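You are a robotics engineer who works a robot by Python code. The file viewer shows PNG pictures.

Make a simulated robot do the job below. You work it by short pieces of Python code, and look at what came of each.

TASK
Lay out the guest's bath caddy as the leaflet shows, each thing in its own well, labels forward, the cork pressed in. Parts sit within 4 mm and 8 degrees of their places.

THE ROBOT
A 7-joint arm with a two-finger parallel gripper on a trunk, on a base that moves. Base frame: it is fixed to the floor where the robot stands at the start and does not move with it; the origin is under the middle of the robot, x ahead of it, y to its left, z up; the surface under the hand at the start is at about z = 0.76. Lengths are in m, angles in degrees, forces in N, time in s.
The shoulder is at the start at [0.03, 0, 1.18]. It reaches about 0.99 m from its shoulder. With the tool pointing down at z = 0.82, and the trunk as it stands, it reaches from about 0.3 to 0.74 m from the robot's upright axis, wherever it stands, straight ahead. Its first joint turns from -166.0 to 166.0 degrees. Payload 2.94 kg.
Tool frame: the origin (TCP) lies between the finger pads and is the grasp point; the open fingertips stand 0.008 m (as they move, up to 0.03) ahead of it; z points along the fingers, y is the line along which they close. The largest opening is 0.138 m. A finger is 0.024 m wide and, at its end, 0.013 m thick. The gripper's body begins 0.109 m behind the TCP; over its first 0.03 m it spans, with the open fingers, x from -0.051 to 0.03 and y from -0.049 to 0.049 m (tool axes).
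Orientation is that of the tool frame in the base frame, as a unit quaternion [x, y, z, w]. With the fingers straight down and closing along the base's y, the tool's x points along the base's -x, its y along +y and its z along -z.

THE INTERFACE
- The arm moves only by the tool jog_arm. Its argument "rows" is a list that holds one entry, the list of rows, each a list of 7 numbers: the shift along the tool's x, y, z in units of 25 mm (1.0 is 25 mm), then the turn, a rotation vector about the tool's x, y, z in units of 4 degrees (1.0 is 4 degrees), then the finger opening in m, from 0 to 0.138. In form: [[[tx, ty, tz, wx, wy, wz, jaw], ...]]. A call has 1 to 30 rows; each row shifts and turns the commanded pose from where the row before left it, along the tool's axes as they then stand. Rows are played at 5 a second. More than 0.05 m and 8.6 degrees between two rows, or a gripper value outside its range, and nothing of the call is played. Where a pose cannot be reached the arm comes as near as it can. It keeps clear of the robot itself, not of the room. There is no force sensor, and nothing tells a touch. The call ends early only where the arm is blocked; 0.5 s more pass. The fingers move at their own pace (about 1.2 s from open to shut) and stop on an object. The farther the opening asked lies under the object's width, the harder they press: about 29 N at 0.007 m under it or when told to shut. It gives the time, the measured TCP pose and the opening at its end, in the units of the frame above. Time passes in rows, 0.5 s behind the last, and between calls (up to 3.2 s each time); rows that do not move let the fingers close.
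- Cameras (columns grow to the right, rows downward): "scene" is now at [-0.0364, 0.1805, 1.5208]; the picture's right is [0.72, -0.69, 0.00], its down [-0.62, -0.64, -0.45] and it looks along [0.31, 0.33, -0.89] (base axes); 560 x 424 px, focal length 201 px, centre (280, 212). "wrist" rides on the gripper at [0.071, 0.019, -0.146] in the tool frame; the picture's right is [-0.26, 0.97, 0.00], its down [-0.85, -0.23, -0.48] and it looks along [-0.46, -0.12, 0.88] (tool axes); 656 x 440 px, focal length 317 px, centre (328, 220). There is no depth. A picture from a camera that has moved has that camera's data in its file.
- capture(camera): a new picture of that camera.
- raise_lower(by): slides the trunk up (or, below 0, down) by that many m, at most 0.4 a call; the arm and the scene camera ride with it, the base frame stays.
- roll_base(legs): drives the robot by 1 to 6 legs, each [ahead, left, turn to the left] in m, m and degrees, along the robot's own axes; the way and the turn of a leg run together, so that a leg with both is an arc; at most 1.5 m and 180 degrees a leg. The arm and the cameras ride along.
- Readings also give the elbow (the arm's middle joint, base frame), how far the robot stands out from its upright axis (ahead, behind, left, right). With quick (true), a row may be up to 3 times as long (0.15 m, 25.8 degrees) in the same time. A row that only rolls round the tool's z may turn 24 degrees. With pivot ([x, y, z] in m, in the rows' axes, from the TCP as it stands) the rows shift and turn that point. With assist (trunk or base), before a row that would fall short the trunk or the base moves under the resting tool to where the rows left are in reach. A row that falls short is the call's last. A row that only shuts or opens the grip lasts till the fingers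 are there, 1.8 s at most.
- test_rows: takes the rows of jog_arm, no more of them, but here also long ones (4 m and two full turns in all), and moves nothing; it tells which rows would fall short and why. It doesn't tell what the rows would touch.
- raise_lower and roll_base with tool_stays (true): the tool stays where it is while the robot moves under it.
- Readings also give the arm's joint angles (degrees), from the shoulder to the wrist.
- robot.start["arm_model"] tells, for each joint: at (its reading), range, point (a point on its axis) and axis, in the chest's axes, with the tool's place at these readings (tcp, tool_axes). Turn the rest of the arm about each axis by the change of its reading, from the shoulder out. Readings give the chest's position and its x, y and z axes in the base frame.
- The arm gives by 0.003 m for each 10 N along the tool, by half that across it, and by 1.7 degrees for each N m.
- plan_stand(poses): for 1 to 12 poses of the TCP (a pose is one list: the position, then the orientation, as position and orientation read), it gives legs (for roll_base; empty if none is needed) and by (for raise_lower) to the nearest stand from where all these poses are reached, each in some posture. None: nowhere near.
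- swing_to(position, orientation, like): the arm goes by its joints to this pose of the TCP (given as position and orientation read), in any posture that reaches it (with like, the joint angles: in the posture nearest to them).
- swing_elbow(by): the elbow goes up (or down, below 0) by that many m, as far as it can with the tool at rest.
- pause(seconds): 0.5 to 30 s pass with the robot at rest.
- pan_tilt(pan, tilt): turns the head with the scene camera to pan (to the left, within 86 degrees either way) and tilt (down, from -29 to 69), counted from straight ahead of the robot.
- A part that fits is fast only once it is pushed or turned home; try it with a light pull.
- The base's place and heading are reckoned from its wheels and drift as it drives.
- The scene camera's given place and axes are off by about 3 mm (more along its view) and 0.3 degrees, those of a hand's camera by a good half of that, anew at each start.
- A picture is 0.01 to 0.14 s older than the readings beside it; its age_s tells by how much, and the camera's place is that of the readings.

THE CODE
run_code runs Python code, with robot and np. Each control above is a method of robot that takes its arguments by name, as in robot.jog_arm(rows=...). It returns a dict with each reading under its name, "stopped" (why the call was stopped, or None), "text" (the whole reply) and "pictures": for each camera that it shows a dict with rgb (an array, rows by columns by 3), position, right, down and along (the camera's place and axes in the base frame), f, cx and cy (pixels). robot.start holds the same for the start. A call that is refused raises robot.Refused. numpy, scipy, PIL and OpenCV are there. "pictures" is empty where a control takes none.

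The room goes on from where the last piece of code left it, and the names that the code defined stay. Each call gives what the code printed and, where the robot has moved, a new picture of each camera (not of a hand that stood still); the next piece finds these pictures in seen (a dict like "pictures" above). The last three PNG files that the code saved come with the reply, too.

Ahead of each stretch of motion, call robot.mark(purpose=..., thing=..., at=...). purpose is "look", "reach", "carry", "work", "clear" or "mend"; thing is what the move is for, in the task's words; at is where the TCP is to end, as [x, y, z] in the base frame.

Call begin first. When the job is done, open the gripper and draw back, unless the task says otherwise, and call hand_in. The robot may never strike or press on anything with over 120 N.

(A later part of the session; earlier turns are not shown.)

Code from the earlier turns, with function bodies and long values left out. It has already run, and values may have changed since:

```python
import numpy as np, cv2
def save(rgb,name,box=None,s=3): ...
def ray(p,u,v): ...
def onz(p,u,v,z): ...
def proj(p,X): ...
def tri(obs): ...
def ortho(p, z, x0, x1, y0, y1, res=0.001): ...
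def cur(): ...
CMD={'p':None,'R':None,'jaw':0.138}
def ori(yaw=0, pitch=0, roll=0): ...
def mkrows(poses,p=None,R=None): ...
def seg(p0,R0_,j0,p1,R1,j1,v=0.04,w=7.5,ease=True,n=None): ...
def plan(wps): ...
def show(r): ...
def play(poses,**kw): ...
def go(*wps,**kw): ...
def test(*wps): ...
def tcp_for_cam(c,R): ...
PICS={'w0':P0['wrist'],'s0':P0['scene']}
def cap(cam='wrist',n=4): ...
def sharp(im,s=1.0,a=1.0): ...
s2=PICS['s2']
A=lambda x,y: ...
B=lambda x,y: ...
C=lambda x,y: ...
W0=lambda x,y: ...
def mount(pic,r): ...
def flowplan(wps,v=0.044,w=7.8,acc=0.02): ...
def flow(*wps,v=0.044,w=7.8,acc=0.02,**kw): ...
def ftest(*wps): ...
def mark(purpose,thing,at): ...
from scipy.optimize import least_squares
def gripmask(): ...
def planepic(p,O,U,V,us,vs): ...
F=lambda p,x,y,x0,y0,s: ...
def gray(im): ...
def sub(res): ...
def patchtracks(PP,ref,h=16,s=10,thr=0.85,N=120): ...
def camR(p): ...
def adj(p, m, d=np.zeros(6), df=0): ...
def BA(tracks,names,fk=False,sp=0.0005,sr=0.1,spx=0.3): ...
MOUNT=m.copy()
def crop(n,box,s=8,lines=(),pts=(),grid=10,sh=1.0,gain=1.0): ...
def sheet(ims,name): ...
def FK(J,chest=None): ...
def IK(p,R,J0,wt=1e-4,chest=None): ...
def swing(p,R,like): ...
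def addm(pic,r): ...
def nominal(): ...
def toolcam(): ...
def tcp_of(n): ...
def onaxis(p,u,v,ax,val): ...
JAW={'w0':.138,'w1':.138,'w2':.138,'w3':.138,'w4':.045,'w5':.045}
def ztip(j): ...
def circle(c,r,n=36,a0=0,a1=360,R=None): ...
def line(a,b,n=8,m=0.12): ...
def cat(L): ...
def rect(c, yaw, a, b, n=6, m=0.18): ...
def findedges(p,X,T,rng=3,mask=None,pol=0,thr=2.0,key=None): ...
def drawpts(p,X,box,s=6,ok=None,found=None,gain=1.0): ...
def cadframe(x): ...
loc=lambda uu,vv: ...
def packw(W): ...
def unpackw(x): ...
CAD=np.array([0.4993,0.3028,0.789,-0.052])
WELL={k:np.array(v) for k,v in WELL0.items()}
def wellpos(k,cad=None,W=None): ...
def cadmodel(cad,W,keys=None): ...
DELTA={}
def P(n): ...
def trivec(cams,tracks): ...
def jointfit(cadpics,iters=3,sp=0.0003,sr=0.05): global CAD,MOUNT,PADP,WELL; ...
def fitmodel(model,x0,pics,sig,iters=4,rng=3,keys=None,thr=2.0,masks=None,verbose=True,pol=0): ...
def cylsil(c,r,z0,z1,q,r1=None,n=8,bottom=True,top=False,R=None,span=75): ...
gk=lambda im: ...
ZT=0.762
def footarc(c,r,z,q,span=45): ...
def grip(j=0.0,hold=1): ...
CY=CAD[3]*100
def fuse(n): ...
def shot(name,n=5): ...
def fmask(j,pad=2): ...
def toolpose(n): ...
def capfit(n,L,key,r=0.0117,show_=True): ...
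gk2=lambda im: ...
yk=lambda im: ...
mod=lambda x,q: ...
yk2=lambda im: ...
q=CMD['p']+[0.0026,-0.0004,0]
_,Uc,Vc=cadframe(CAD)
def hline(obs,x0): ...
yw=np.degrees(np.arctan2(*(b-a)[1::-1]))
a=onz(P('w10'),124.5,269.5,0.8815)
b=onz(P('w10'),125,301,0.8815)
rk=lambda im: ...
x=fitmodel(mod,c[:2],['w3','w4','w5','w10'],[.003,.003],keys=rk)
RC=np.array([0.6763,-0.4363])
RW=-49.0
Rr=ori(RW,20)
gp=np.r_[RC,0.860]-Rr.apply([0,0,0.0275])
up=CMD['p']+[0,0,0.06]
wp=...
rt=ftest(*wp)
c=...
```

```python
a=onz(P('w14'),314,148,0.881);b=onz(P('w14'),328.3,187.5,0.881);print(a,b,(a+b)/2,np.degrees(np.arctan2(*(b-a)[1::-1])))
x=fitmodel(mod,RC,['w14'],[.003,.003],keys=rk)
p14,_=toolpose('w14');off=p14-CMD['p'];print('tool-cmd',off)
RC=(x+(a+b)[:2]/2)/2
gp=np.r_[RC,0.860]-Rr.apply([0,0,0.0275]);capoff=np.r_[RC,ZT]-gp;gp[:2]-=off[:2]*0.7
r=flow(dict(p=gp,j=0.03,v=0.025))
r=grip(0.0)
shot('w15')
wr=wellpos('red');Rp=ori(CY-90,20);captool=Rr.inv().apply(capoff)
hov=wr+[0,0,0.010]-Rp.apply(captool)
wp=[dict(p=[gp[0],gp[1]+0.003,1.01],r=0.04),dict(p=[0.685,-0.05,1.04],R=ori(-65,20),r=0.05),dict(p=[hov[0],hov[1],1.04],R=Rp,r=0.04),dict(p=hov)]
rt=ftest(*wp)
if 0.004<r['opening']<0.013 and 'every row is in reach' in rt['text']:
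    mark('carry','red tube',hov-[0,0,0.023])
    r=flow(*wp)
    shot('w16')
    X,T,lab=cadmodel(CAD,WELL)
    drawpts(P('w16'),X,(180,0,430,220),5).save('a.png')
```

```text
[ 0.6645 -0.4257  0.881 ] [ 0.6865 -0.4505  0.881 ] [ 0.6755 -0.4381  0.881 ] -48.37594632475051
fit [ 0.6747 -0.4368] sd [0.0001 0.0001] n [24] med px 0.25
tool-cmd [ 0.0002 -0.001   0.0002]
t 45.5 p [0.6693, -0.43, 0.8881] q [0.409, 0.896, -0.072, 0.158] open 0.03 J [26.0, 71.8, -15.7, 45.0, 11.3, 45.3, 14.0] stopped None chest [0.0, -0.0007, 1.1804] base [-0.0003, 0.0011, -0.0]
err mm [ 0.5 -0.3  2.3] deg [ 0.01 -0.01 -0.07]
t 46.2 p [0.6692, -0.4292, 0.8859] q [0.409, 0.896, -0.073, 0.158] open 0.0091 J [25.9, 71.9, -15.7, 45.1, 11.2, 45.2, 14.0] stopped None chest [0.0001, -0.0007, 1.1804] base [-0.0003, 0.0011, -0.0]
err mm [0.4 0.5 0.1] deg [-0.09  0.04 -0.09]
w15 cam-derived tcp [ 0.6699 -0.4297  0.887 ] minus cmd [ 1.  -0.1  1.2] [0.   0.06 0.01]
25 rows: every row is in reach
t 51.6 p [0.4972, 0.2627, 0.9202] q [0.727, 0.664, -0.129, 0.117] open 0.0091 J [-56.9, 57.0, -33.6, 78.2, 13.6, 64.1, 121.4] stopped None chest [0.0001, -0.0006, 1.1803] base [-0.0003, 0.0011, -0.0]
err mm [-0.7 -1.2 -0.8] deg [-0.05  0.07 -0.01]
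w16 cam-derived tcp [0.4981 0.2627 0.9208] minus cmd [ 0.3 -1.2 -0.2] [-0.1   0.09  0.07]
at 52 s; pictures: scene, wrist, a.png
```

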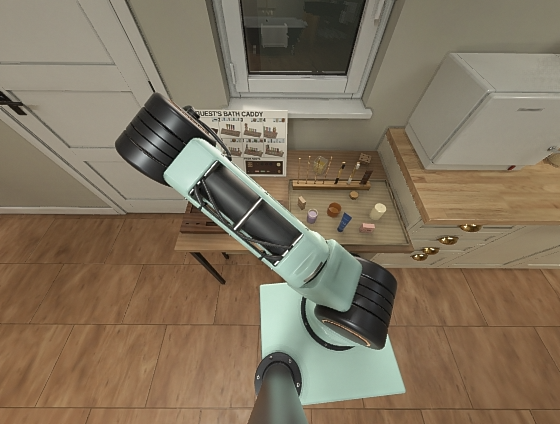

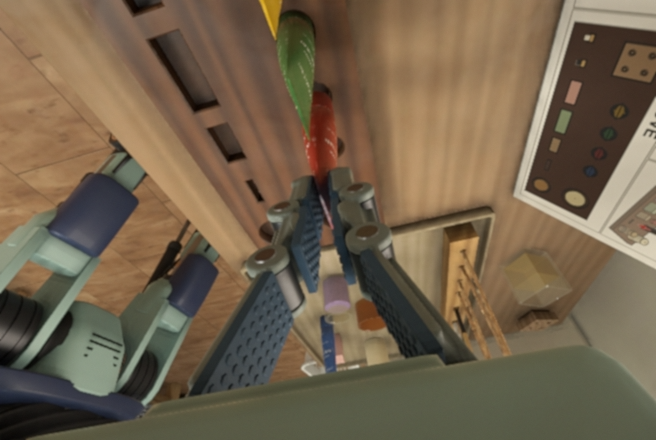

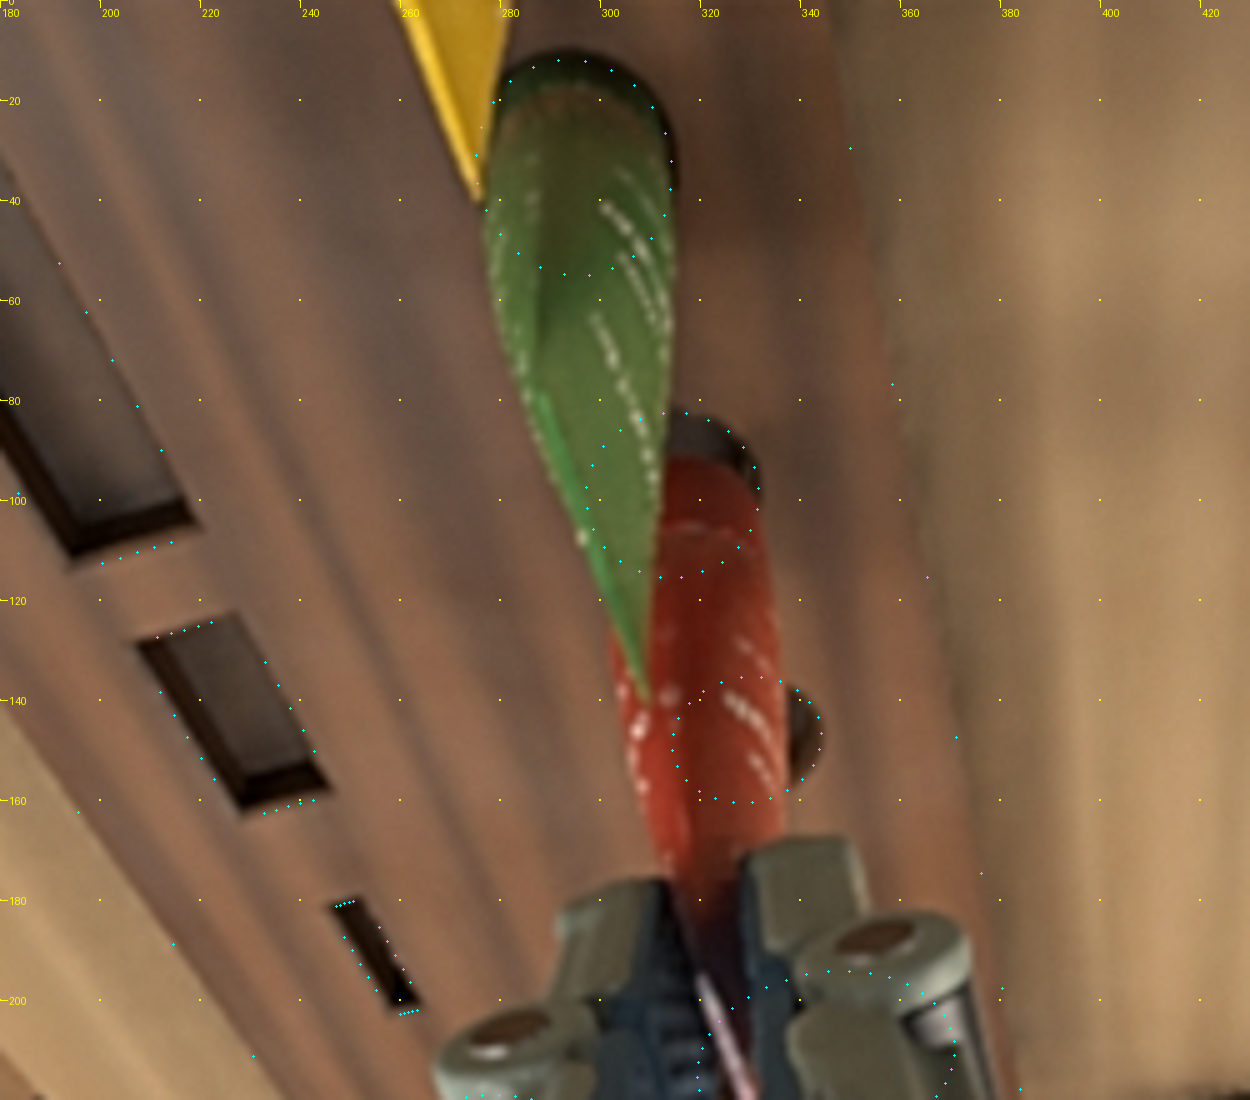

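```python
def localize(n,keys,sp=0.0007,sr=0.1,extra=None,d0=None,rng=3):
    d=np.zeros(6) if d0 is None else np.array(d0,float);X,T,lab=cadmodel(CAD,WELL,keys);mk=fmask(JAW[n])
    if extra is not None: mk=mk|extra
    for it in range(4):
        f,nr,ok,b=findedges(adj(PICS[n],MOUNT,d),X,T,rng if it<2 else 2,mk)
        res=lambda d:np.r_[((proj(adj(PICS[n],MOUNT,d),X[ok])-f[ok])*nr[ok]).sum(1)/0.6,d/np.r_[[sp]*3,[np.radians(sr)]*3]]
        s=least_squares(res,d,loss='soft_l1',x_scale=0.001);d=s.x
    DELTA[n]=d;print(n,'delta',np.round(d[:3]*1e3,2),np.round(np.degrees(d[3:]),2),'n',ok.sum(),'med px',np.round(np.median(np.abs(s.fun[:-6]))*0.6,2))
localize('w16',['gsoap','tan','comb','pink','outline'])
a=onz(P('w16'),288,79,0.892);b=onz(P('w16'),309,139.5,0.892);print('green crimp',(a+b)/2,np.linalg.norm(a-b),np.degrees(np.arctan2(*(b-a)[1::-1])),'want',CY-90)
def capfit(n,dz,key,guess,r=0.0117,mask=None,box=None):
    p,R=toolpose(n);z=p[2]-dz
    mod=lambda x,q:cylsil(x[:2],r,z,z+0.014,q,n=4)
    x=fitmodel(mod,guess[:2],[n],[.004,.004],keys=key,masks=None if mask is None else {n:mask|fmask(JAW[n])})
    X=mod(x,P(n))[0];c=proj(P(n),X).mean(0).astype(int)
    im=drawpts(P(n),X,(c[0]-35,c[1]-30,c[0]+35,c[1]+50),8)
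    print('tool',np.round(p,4),'cap',np.round(x,4),round(z,4),'in tool',np.round(R.inv().apply(np.r_[x,z]-p)*1e3,1));return np.r_[x,z],im
dz=-capoff[2]
c15,i1=capfit('w15',dz,rk,RC)
mk=np.zeros((440,656),bool);mk[:,:315]=True
p15,R15=toolpose('w15');p16,R16=toolpose('w16');pred=p16+R16.apply(R15.inv().apply(c15-p15));print('pred',pred)
c16,i2=capfit('w16',dz,lambda im:(im[...,0]-im[...,1]*1.3)*2,pred,mask=mk)
print('well-cap',np.round((wr-pred)*1e3,1),np.round((wr-c16)*1e3,1))
sheet([i1,i2],'a.png')
```

```text
w16 delta [-0.14 -0.49  0.82] [-0.02  0.02  0.06] n 76 med px 0.46
green crimp [0.5009 0.3024 0.892 ] 0.03287936293652304 -95.32506731133596 want -95.18374129527962
fit [ 0.6757 -0.4357] sd [0.0001 0.0001] n [24] med px 0.19
tool [ 0.6693 -0.4296  0.8862] cap [ 0.6757 -0.4357] 0.7624 in tool [ 34.    1.  119.4]
pred [0.4976 0.2534 0.7978]
fit [0.4985 0.2529] sd [0.0001 0.0002] n [12] med px 0.05
tool [0.4977 0.2626 0.9216] cap [0.4985 0.2529] 0.7977 in tool [ 33.6   1.8 119.6]
well-cap [ -0.6   1.1 -10.6] [ -1.5   1.6 -10.6]
at 52 s; pictures: a.png
```

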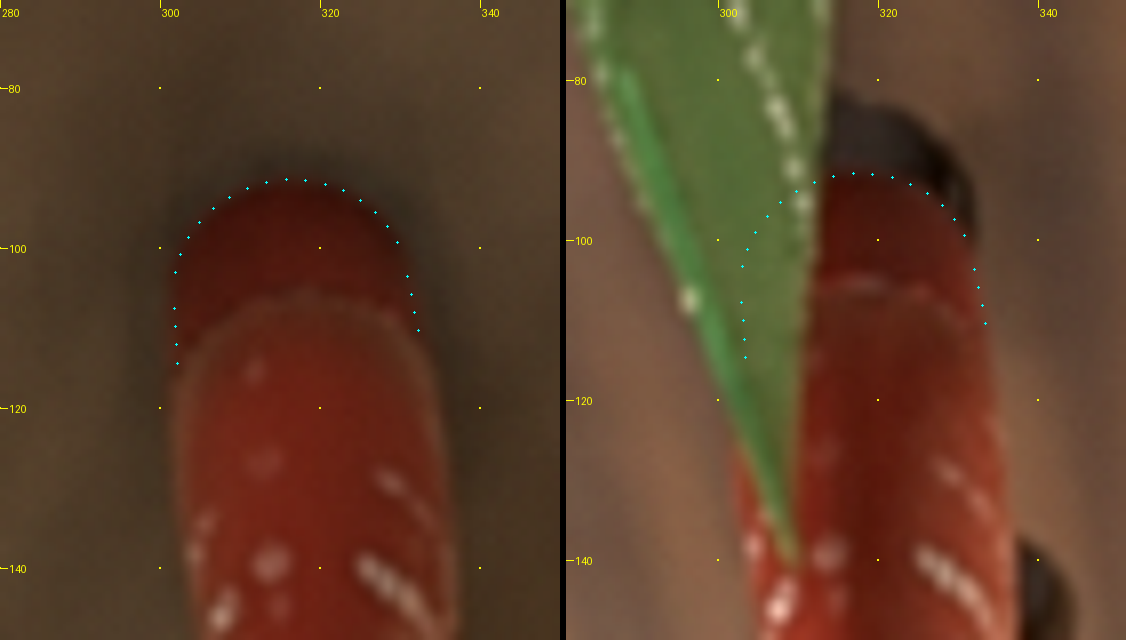

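```python
q=CMD['p']+[-0.0008,0.0011,0]
r=flow(dict(p=q-[0,0,0.004],v=0.012,r=0.002),dict(p=q-[0,0,0.0238],v=0.012))
shot('w17')
sheet([crop('w0',(0,190,95,265),7),crop('w17',(290,260,410,380),6),crop('w17',(280,70,350,170),6)],'a.png')
sheet([crop('s2',(325,200,365,240),14),crop('s1',(420,290,470,320),14)],'b.png')
```

```text
t 52.4 p [0.4969, 0.2641, 0.8985] q [0.727, 0.664, -0.129, 0.117] open 0.0091 J [-56.6, 59.3, -32.8, 77.6, 14.2, 62.5, 121.8] stopped None chest [-0.0003, -0.0009, 1.1804] base [-0.0003, 0.0011, -0.0]
err mm [-0.2 -0.9  1.3] deg [-0.05  0.07 -0.01]
w17 cam-derived tcp [0.4977 0.2634 0.8982] minus cmd [ 0.6 -1.6  1. ] [-0.23  0.11  0.16]
at 52 s; pictures: scene, wrist, a.png, b.png
```

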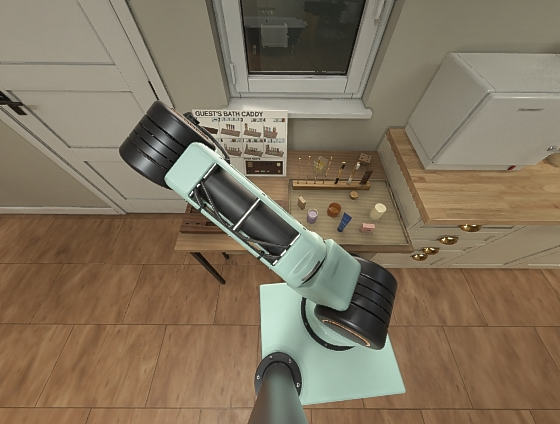

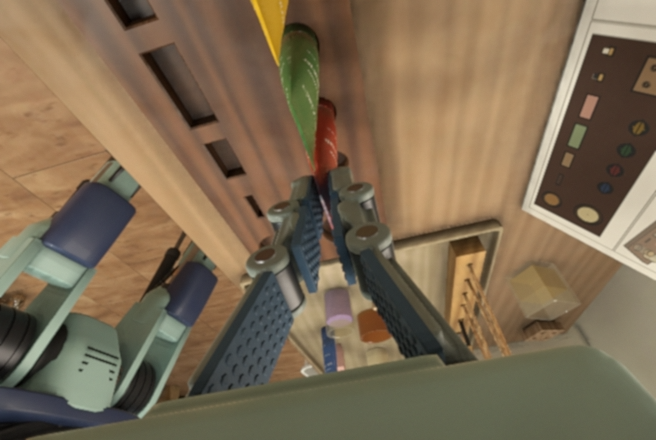

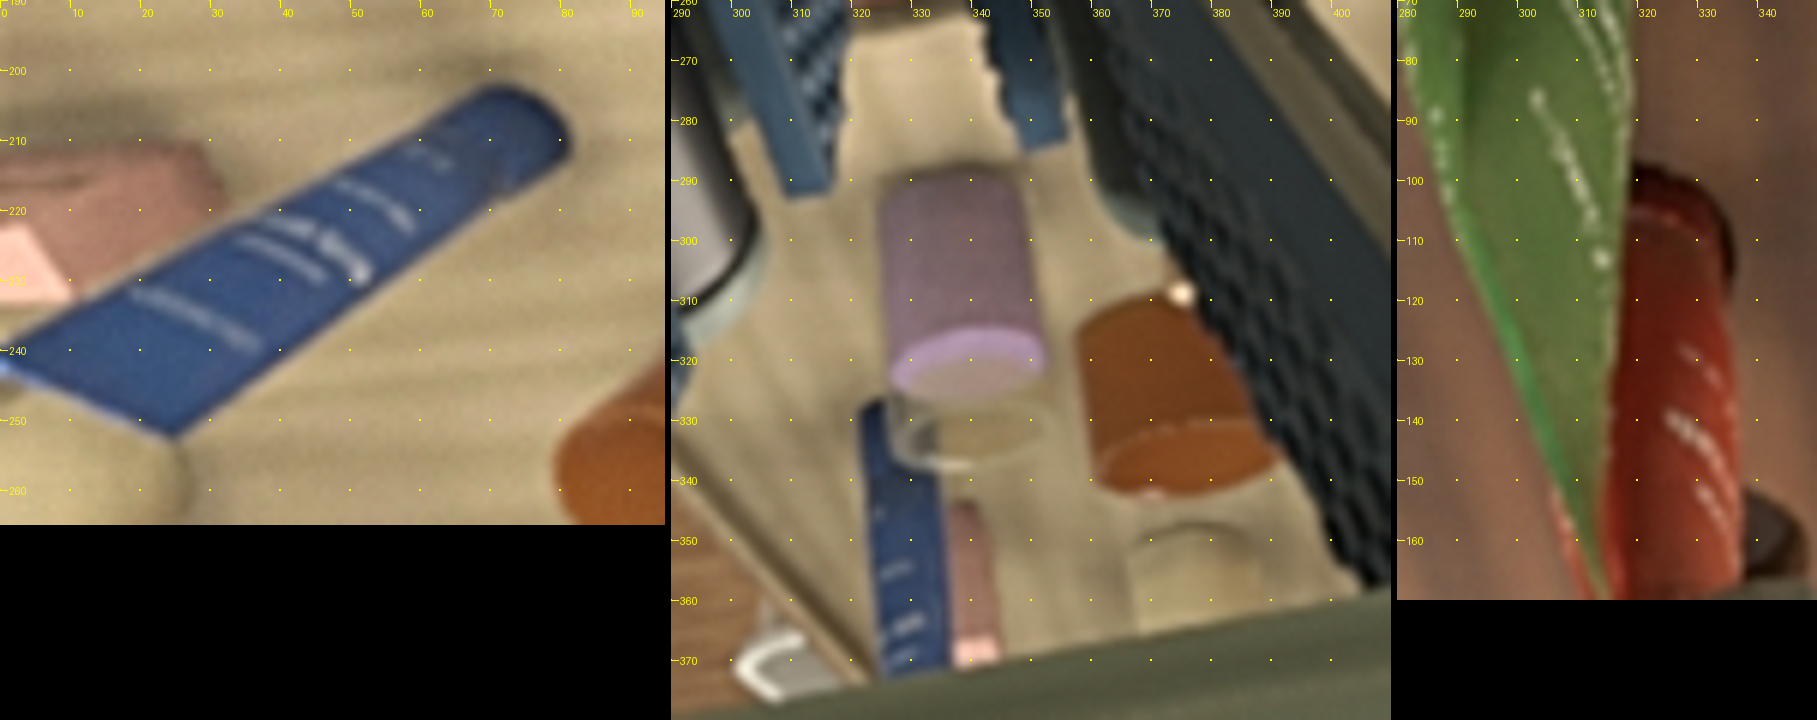

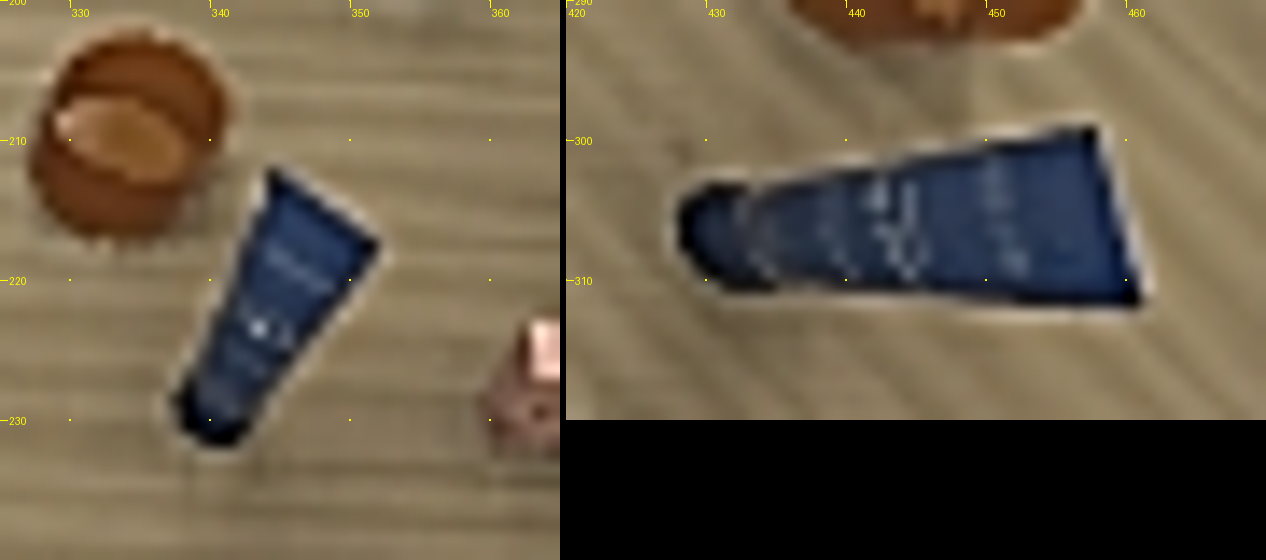

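```python
a=onz(P('w0'),24.5,252.5,0.886);b=onz(P('w0'),-2.5,241,0.886);c=(a+b)/2;yw=np.degrees(np.arctan2(*(b-a)[1::-1]));print(a,b,c,np.linalg.norm(a-b),yw)
a2=onz(s2,344.3,212.2,0.886);b2=onz(s2,352.2,217.5,0.886);print(a2,b2,np.degrees(np.arctan2(*(b2-a2)[1::-1])))
bk=lambda im:im[...,0]
modb=lambda x,q:cylsil(x[:2],0.0117,x[2],x[2]+0.016,q,n=4)
x=fitmodel(modb,[c[0],c[1],0.767],['w0'],[.004,.004,.002],keys=bk)
BC=(c[:2]+x[:2])/2;BW=yw;Rb=ori(BW)
up=CMD['p']+[0,0,0.06]
wp=[dict(p=up,r=0.02),dict(p=[0.47,0.18,1.0],R=ori(-100,14),r=0.08),dict(p=[BC[0],BC[1],1.0],R=Rb,r=0.06,j=0.04),dict(p=[BC[0],BC[1],0.932])]
rt=ftest(*wp)
if 'every row is in reach' in rt['text']:
    mark('clear','red tube',up)
    r=grip(0.04)
    ps=flowplan(wp)
    mark('reach','blue tube',[BC[0],BC[1],0.893])
    r=play(ps)
    shot('w18')
    crop('w18',(260,100,400,240),6,lines=[[a,b]]).save('a.png')
```

```text
[ 0.3715 -0.1572  0.886 ] [ 0.3462 -0.1797  0.886 ] [ 0.3588 -0.1684  0.886 ] 0.033833473128019126 -138.30499915636858
[ 0.3659 -0.1463  0.886 ] [ 0.3407 -0.1694  0.886 ] -137.4746446048061
fit [ 0.3589 -0.1677  0.7671] sd [0.0004 0.0017 0.0018] n [24] med px 0.05
16 rows: every row is in reach
t 53.1 p [0.4974, 0.2652, 0.8965] q [0.727, 0.664, -0.13, 0.118] open 0.0397 J [-56.6, 59.4, -32.8, 77.7, 14.2, 62.3, 121.8] stopped None chest [0.0001, -0.0007, 1.1803] base [-0.0003, 0.0011, -0.0]
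err mm [ 0.3  0.2 -0.7] deg [-0.21  0.08 -0.01]
t 56.7 p [0.3592, -0.1687, 0.9314] q [0.935, 0.354, -0.001, 0.001] open 0.0397 J [-8.0, 29.4, -40.1, 128.6, 35.1, 33.2, 79.7] stopped None chest [0.0001, -0.0007, 1.1803] base [-0.0003, 0.0011, -0.0]
err mm [ 0.4 -0.6 -0.6] deg [-0.15  0.07 -0.22]
w18 cam-derived tcp [ 0.3585 -0.1697  0.9307] minus cmd [-0.3 -1.7 -1.3] [-0.11  0.09 -0.1 ]
at 57 s; pictures: scene, wrist, a.png
```

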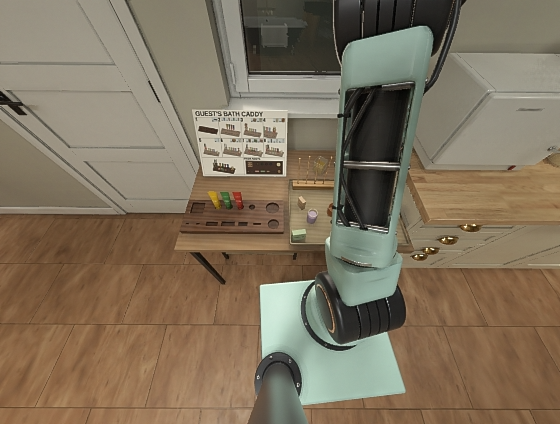

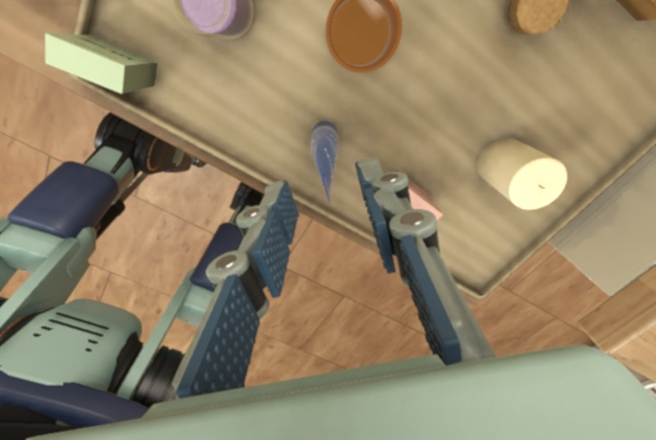

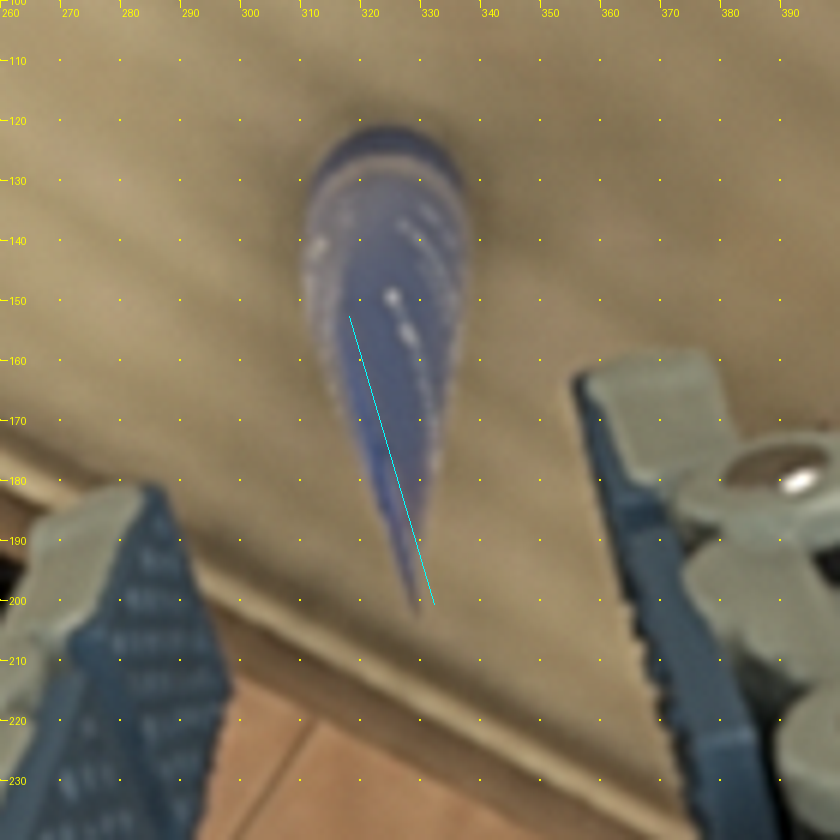

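```python
ZTRAY=0.767
a=onz(P('w18'),317.3,154,0.886);b=onz(P('w18'),329.5,202.5,0.886);yw=np.degrees(np.arctan2(*(b-a)[1::-1]));print((a+b)/2,yw)
x=fitmodel(modb,[BC[0],BC[1],0.767],['w18'],[.004,.004,.0005],keys=bk)
p18,_=toolpose('w18');off=p18-CMD['p'];print('tool-cmd',off)
BC=(x[:2]+(a+b)[:2]/2)/2;Rb=ori(yw)
gp=np.r_[BC-off[:2],0.893];L=0.893-ZTRAY
r=flow(dict(p=gp,R=Rb,j=0.03,v=0.025))
r=grip(0.0)
shot('w19')
c19,i1=capfit('w19',L,bk,BC);p19,R19=toolpose('w19');captool=R19.inv().apply(c19-p19)
wb=wellpos('blue');Rp=ori(CY-90)
hov=wb+[0,0,0.010]-Rp.apply(captool)
wp=[dict(p=[gp[0],gp[1],1.01],r=0.05),dict(p=[hov[0],hov[1],1.01],R=Rp,r=0.04),dict(p=hov)]
rt=ftest(*wp)
if 0.004<r['opening']<0.013 and 'every row is in reach' in rt['text']:
    mark('carry','blue tube',hov-[0,0,0.023])
    r=flow(*wp)
    shot('w20')
    localize('w20',['gsoap','tan','comb','pink','outline'])
    p20,R20=toolpose('w20');pred=p20+R20.apply(captool)
    c20,i2=capfit('w20',L,lambda im:(im[...,2]-im[...,0])*2,pred)
    print('well-cap',np.round((wb-pred)*1e3,1),np.round((wb-c20)*1e3,1))
    sheet([i1,i2],'b.png')
    X,T,lab=cadmodel(CAD,WELL)
    drawpts(P('w20'),X,(180,0,430,220),5).save('a.png')
```

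```text
[ 0.3574 -0.1678  0.886 ] -140.68006107358954
fit [ 0.3588 -0.167   0.767 ] sd [0.0002 0.0001 0.0005] n [24] med px 0.14
tool-cmd [ 0.     -0.0007 -0.0006]
t 57.8 p [0.3573, -0.1668, 0.8928] q [0.942, 0.337, -0.002, -0.001] open 0.0299 J [-3.4, 34.5, -34.4, 128.7, 41.7, 28.4, 76.4] stopped None chest [0.0, -0.0007, 1.1803] base [-0.0003, 0.0011, -0.0]
err mm [-0.8 -0.1 -0.2] deg [0.03 0.25 0.05]
t 58.5 p [0.3573, -0.1668, 0.8927] q [0.942, 0.337, -0.002, -0.001] open 0.0084 J [-3.3, 34.5, -34.4, 128.7, 41.7, 28.4, 76.4] stopped None chest [0.0001, -0.0007, 1.1803] base [-0.0003, 0.0011, -0.0]
err mm [-0.8 -0.1 -0.3] deg [0.03 0.25 0.05]
w19 cam-derived tcp [ 0.3585 -0.1683  0.8931] minus cmd [ 0.4 -1.6  0.1] [-0.12  0.31  0.09]
fit [ 0.3587 -0.1662] sd [0.0001 0.0001] n [24] med px 0.17
tool [ 0.358  -0.1672  0.8929] cap [ 0.3587 -0.1662] 0.7669 in tool [  1.8  -0.  126. ]
16 rows: every row is in reach
t 62.2 p [0.493, 0.2025, 0.9218] q [0.738, 0.675, 0.001, 0.001] open 0.0084 J [-44.0, 41.8, -27.0, 101.0, 26.1, 43.4, 98.7] stopped None chest [0.0002, -0.0007, 1.1796] base [-0.0003, 0.0011, -0.0]
err mm [ 0.5 -0.6 -1.4] deg [-0.01 -0.16  0.08]
w20 cam-derived tcp [0.4932 0.203  0.9217] minus cmd [ 0.7 -0.1 -1.4] [-0.03 -0.01  0.18]
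w20 delta [-0.23 -0.08  0.61] [-0.01  0.03  0.01] n 73 med px 0.25
fit [0.4941 0.2068] sd [0.0002 0.0003] n [24] med px 1.05
tool [0.4926 0.2028 0.923 ] cap [0.4941 0.2068] 0.797 in tool [  4.2   1.1 126. ]
well-cap [-0.2  0.4 -9.8] [-1.5 -1.8 -9.8]
at 62 s; pictures: scene, wrist, b.png, a.png
```

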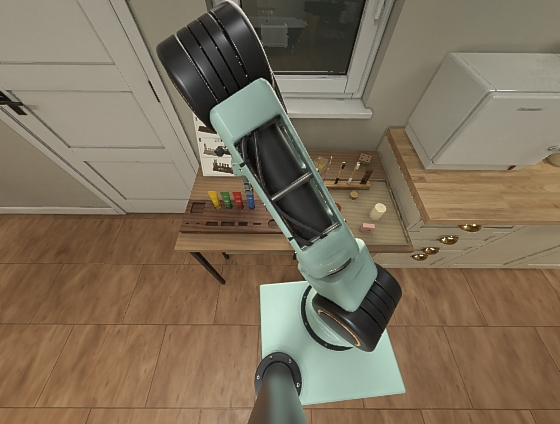

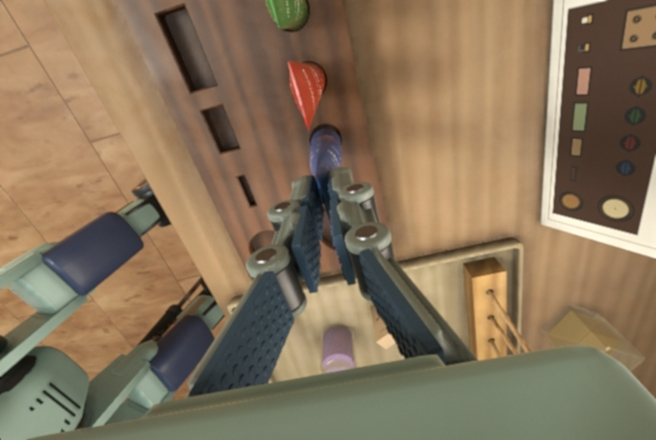

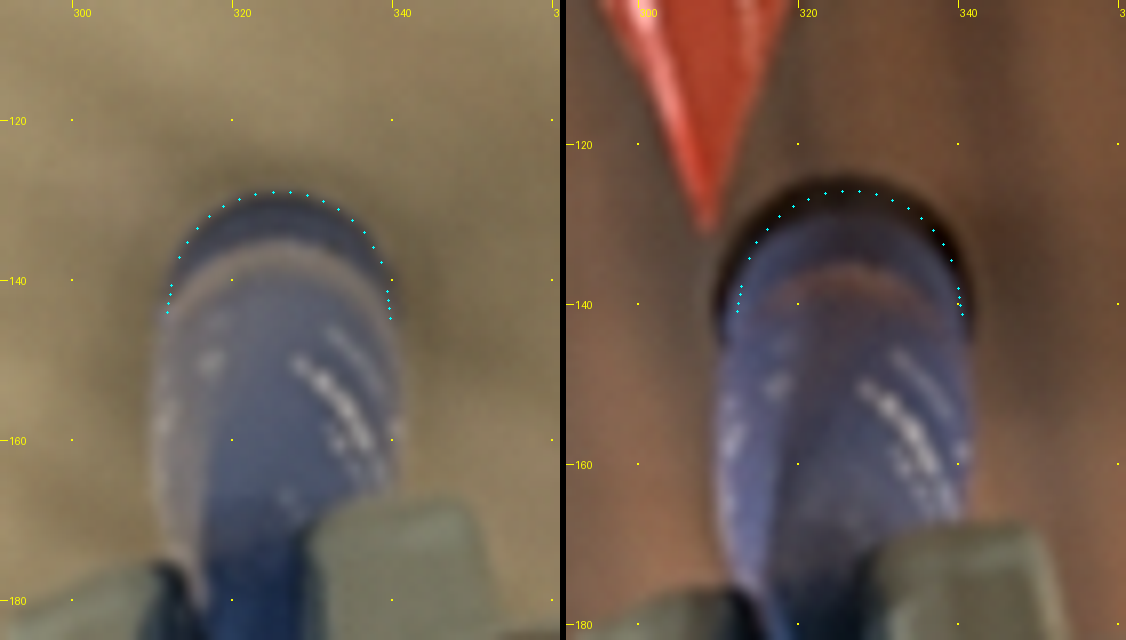

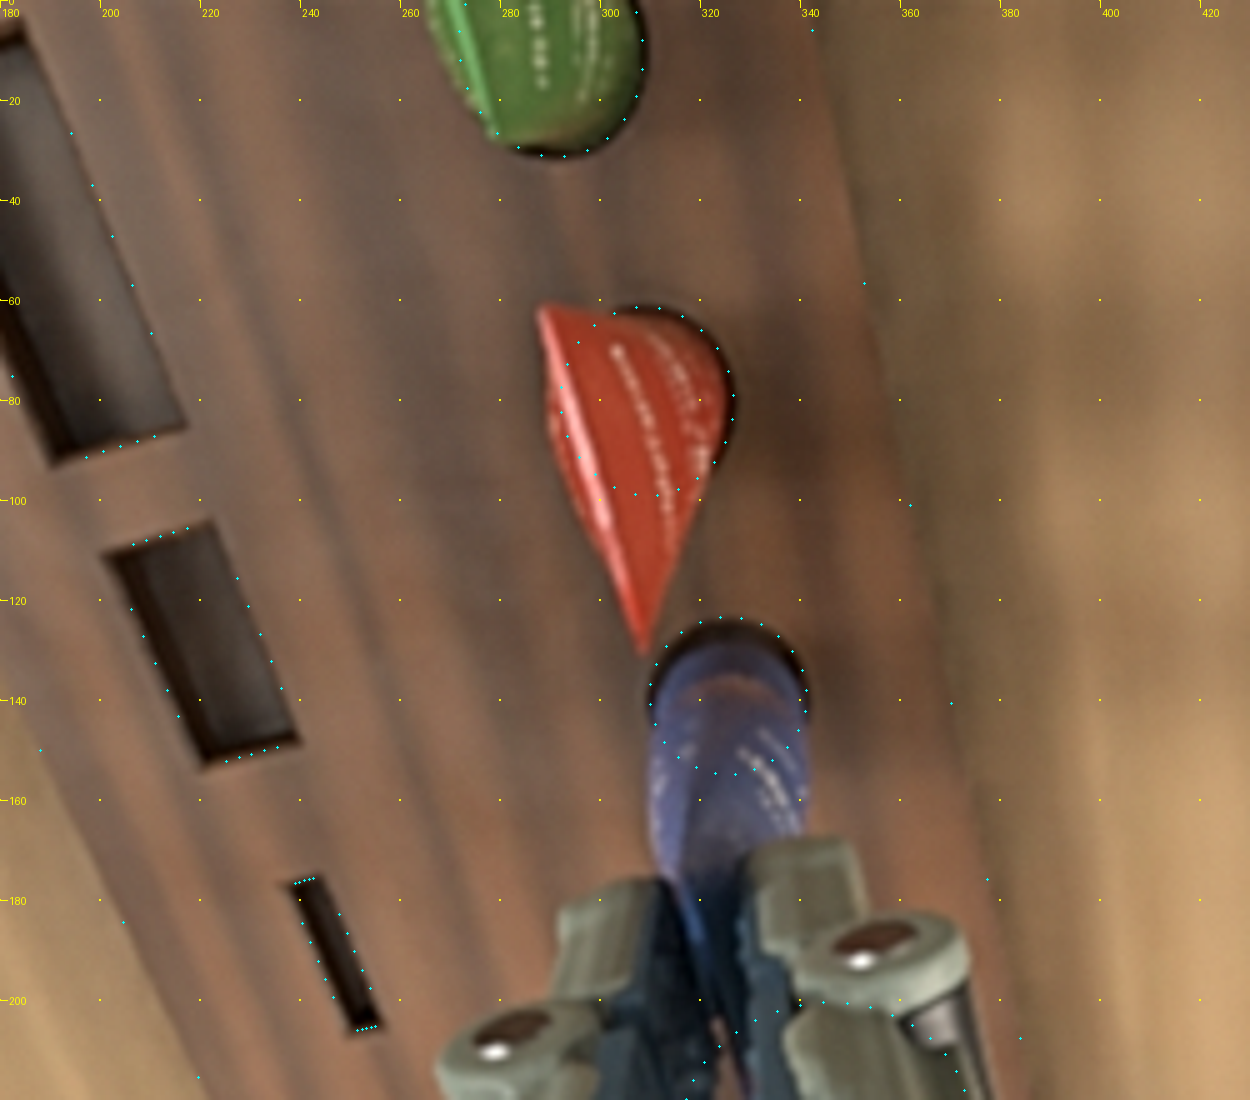

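```python
a=onz(P('w20'),289,61.5,0.892);b=onz(P('w20'),308.5,130.5,0.892);print('red crimp',(a+b)/2,np.linalg.norm(a-b),np.degrees(np.arctan2(*(b-a)[1::-1])),'want',CY-90)
q=CMD['p']+[-0.0002,0.0004,0]
r=flow(dict(p=q-[0,0,0.004],v=0.012,r=0.002),dict(p=q-[0,0,0.0230],v=0.012))
shot('w21')
sheet([crop('w7',(125,55,280,190),5.5),crop('w10',(405,35,545,145),5.5)],'a.png')
sheet([crop('w14',(365,30,470,145),6,gain=1.3),crop('w5',(0,80,90,160),6,gain=1.3),crop('w17',(500,255,590,345),6,gain=1.3)],'b.png')
```

```text
red crimp [0.4969 0.2547 0.892 ] 0.03513369418407107 -95.78058728211515 want -95.18374129527962
t 63.2 p [0.4926, 0.2045, 0.8997] q [0.738, 0.675, 0.001, 0.001] open 0.0084 J [-43.1, 44.3, -25.7, 100.9, 27.3, 41.0, 97.9] stopped None chest [0.0001, -0.0007, 1.1796] base [-0.0003, 0.0011, -0.0]
err mm [ 0.3  1.  -0.5] deg [-0.01 -0.16  0.08]
w21 cam-derived tcp [0.4936 0.2035 0.9004] minus cmd [ 1.3 -0.1  0.2] [-0.14 -0.16  0.12]
at 63 s; pictures: scene, wrist, a.png, b.png
```

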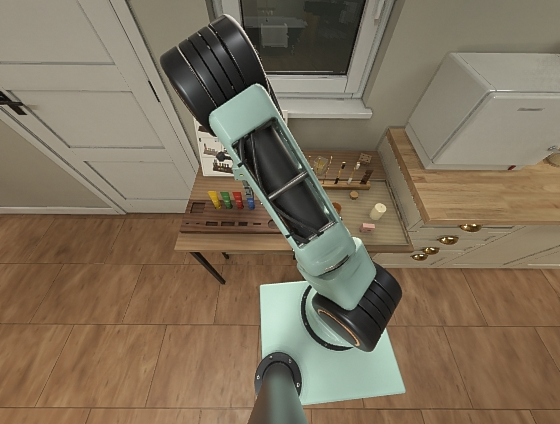

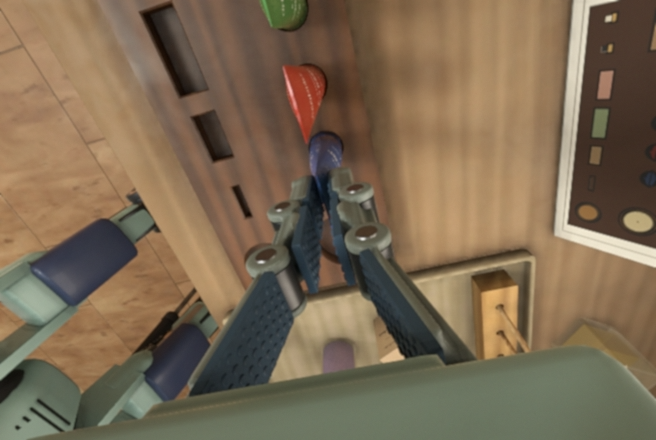

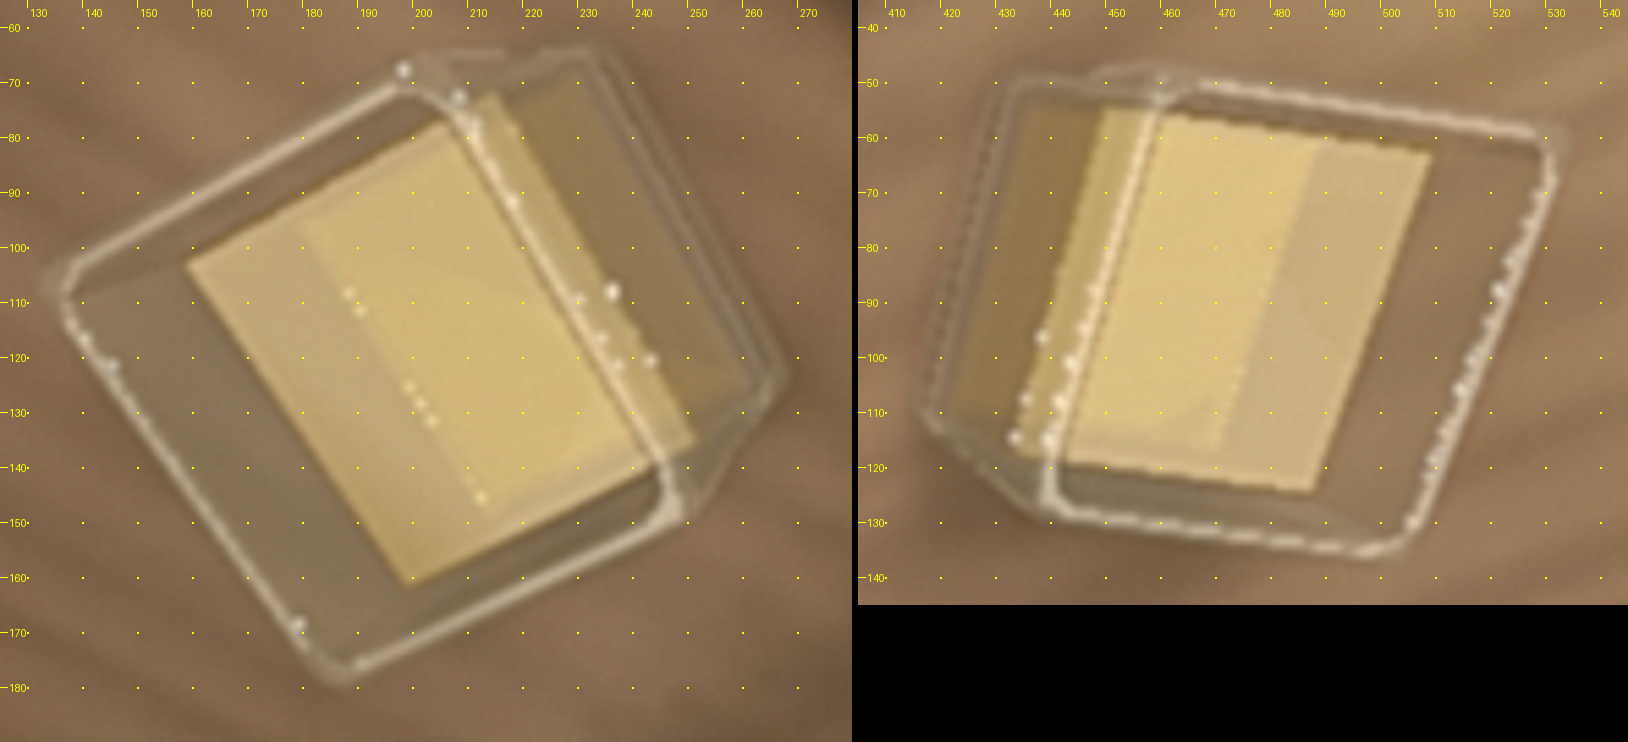

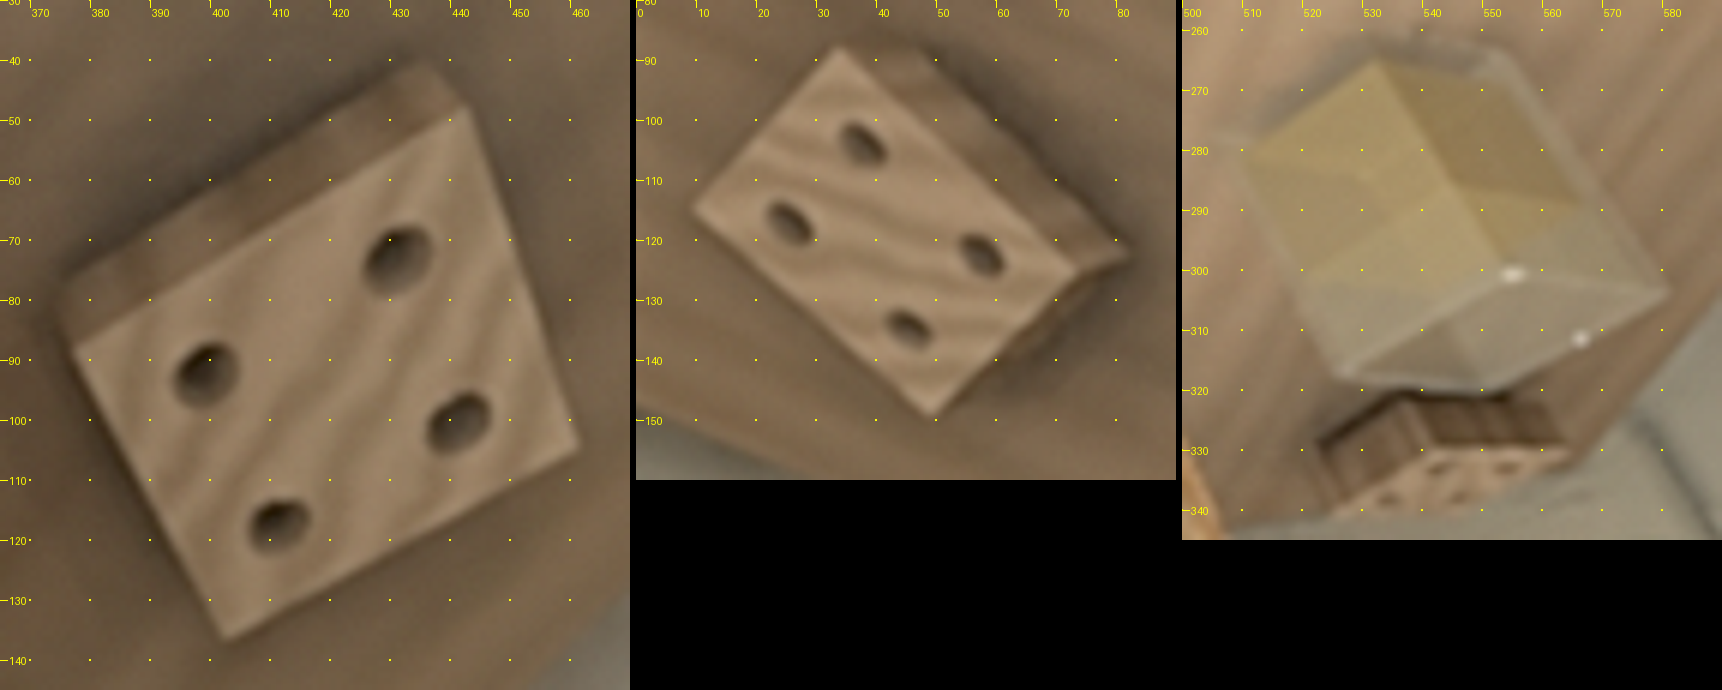

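```python
def sqc(c,yaw,a,b=None):
    b=a if b is None else b;y=np.radians(yaw);u=np.array([np.sin(y),-np.cos(y),0]);v=np.array([np.cos(y),np.sin(y),0])
    return np.array([np.asarray(c)+sx*u*a/2+sy*v*b/2 for sx,sy in((-1,-1),(1,-1),(1,1),(-1,1))])
def fitsq(obs,x0,square=True):
    def res(x):
        Q=sqc(x[:3],x[3],x[4],None if square else x[5]);o=[]
        for n,pts in obs.items():
            uv=proj(P(n),Q)
            for p in pts:
                d=uv-p;o.append(d[np.argmin((d**2).sum(1))])
        return np.ravel(o)
    s=least_squares(res,x0,x_scale=[.001,.001,.001,1,.001]+([] if square else [.001]));print(np.round(s.x,4),'rms px',s.fun.std().round(2));return s.x
c=tri([(P('w7'),206,117.7),(P('w10'),470,90)])[0];a=onz(P('w7'),159,102.5,c[2]);b=onz(P('w7'),199.5,161.5,c[2]);yw=np.degrees(np.arctan2(*(b-a)[1::-1]))
oil=fitsq({'w7':[(159,102.5),(214.5,71.5),(251.5,135.5),(199.5,161.5)],'w10':[(449.5,54.3),(509.5,62.7),(487.7,124.6),(433,118)]},[*c,yw,0.046])
rim=fitsq({'w7':[(134,105.5),(203,67.5),(250.5,149.5),(184,179.5)],'w10':[(460.5,48.5),(533.5,59.5),(504,136),(437,128)]},[c[0],c[1],0.83,yw,0.05])
c=tri([(P('w14'),420.5,96.5),(P('w5'),41.5,119.5)])[0];a=onz(P('w14'),377,88.5,c[2]);b=onz(P('w14'),402.5,137,c[2]);yw=np.degrees(np.arctan2(*(b-a)[1::-1]))
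lid=fitsq({'w14':[(377,88.5),(443,47.5),(461.7,104.8),(402.5,137)],'w5':[(33.5,87.5),(73.7,125.5),(49,149.8),(9,115)],'w3':[(218.3,178.5),(253.5,187),(245.5,203.5),(213,196.5)]},[*c,yw,0.055])
lh=fitsq({'w14':[(399.5,92.5),(431.3,73.3),(441.5,100.6),(411.6,117.6)],'w5':[(38,104),(57.6,122.5),(45.6,134.8),(25.7,117.3)],'w3':[(226.7,185.6),(242.6,189.7),(238.7,197.7),(222.8,194)]},[*c,yw,0.026])
lines=[np.vstack([q,q[:1]]) for q in [sqc([lid[0],lid[1],z],lid[3],lid[4]) for z in (lid[2],lid[2]-0.012,ZT)]]
l2=[np.vstack([q,q[:1]]) for q in [sqc([oil[0],oil[1],z],oil[3],0.054) for z in (rim[2],ZT)]]
sheet([crop('w3',(205,160,265,215),9,lines=lines,gain=1.3),crop('w17',(510,305,580,350),9,lines=lines,gain=1.3),crop('w4',(155,165,215,220),9,lines=lines,gain=1.3)],'a.png')
sheet([crop('w7',(125,55,280,190),5.5,lines=l2),crop('w10',(405,35,545,145),5.5,lines=l2)],'b.png')
```

```text
[ 0.7111 -0.142   0.806  50.143   0.0457] rms px 0.68
[ 0.7114 -0.1418  0.8304 49.219   0.052 ] rms px 0.78
[  0.7605  -0.3999   0.7851 -31.1548   0.057 ] rms px 0.61
[  0.7599  -0.3994   0.7856 -31.3175   0.0281] rms px 0.58
at 63 s; pictures: a.png, b.png
```

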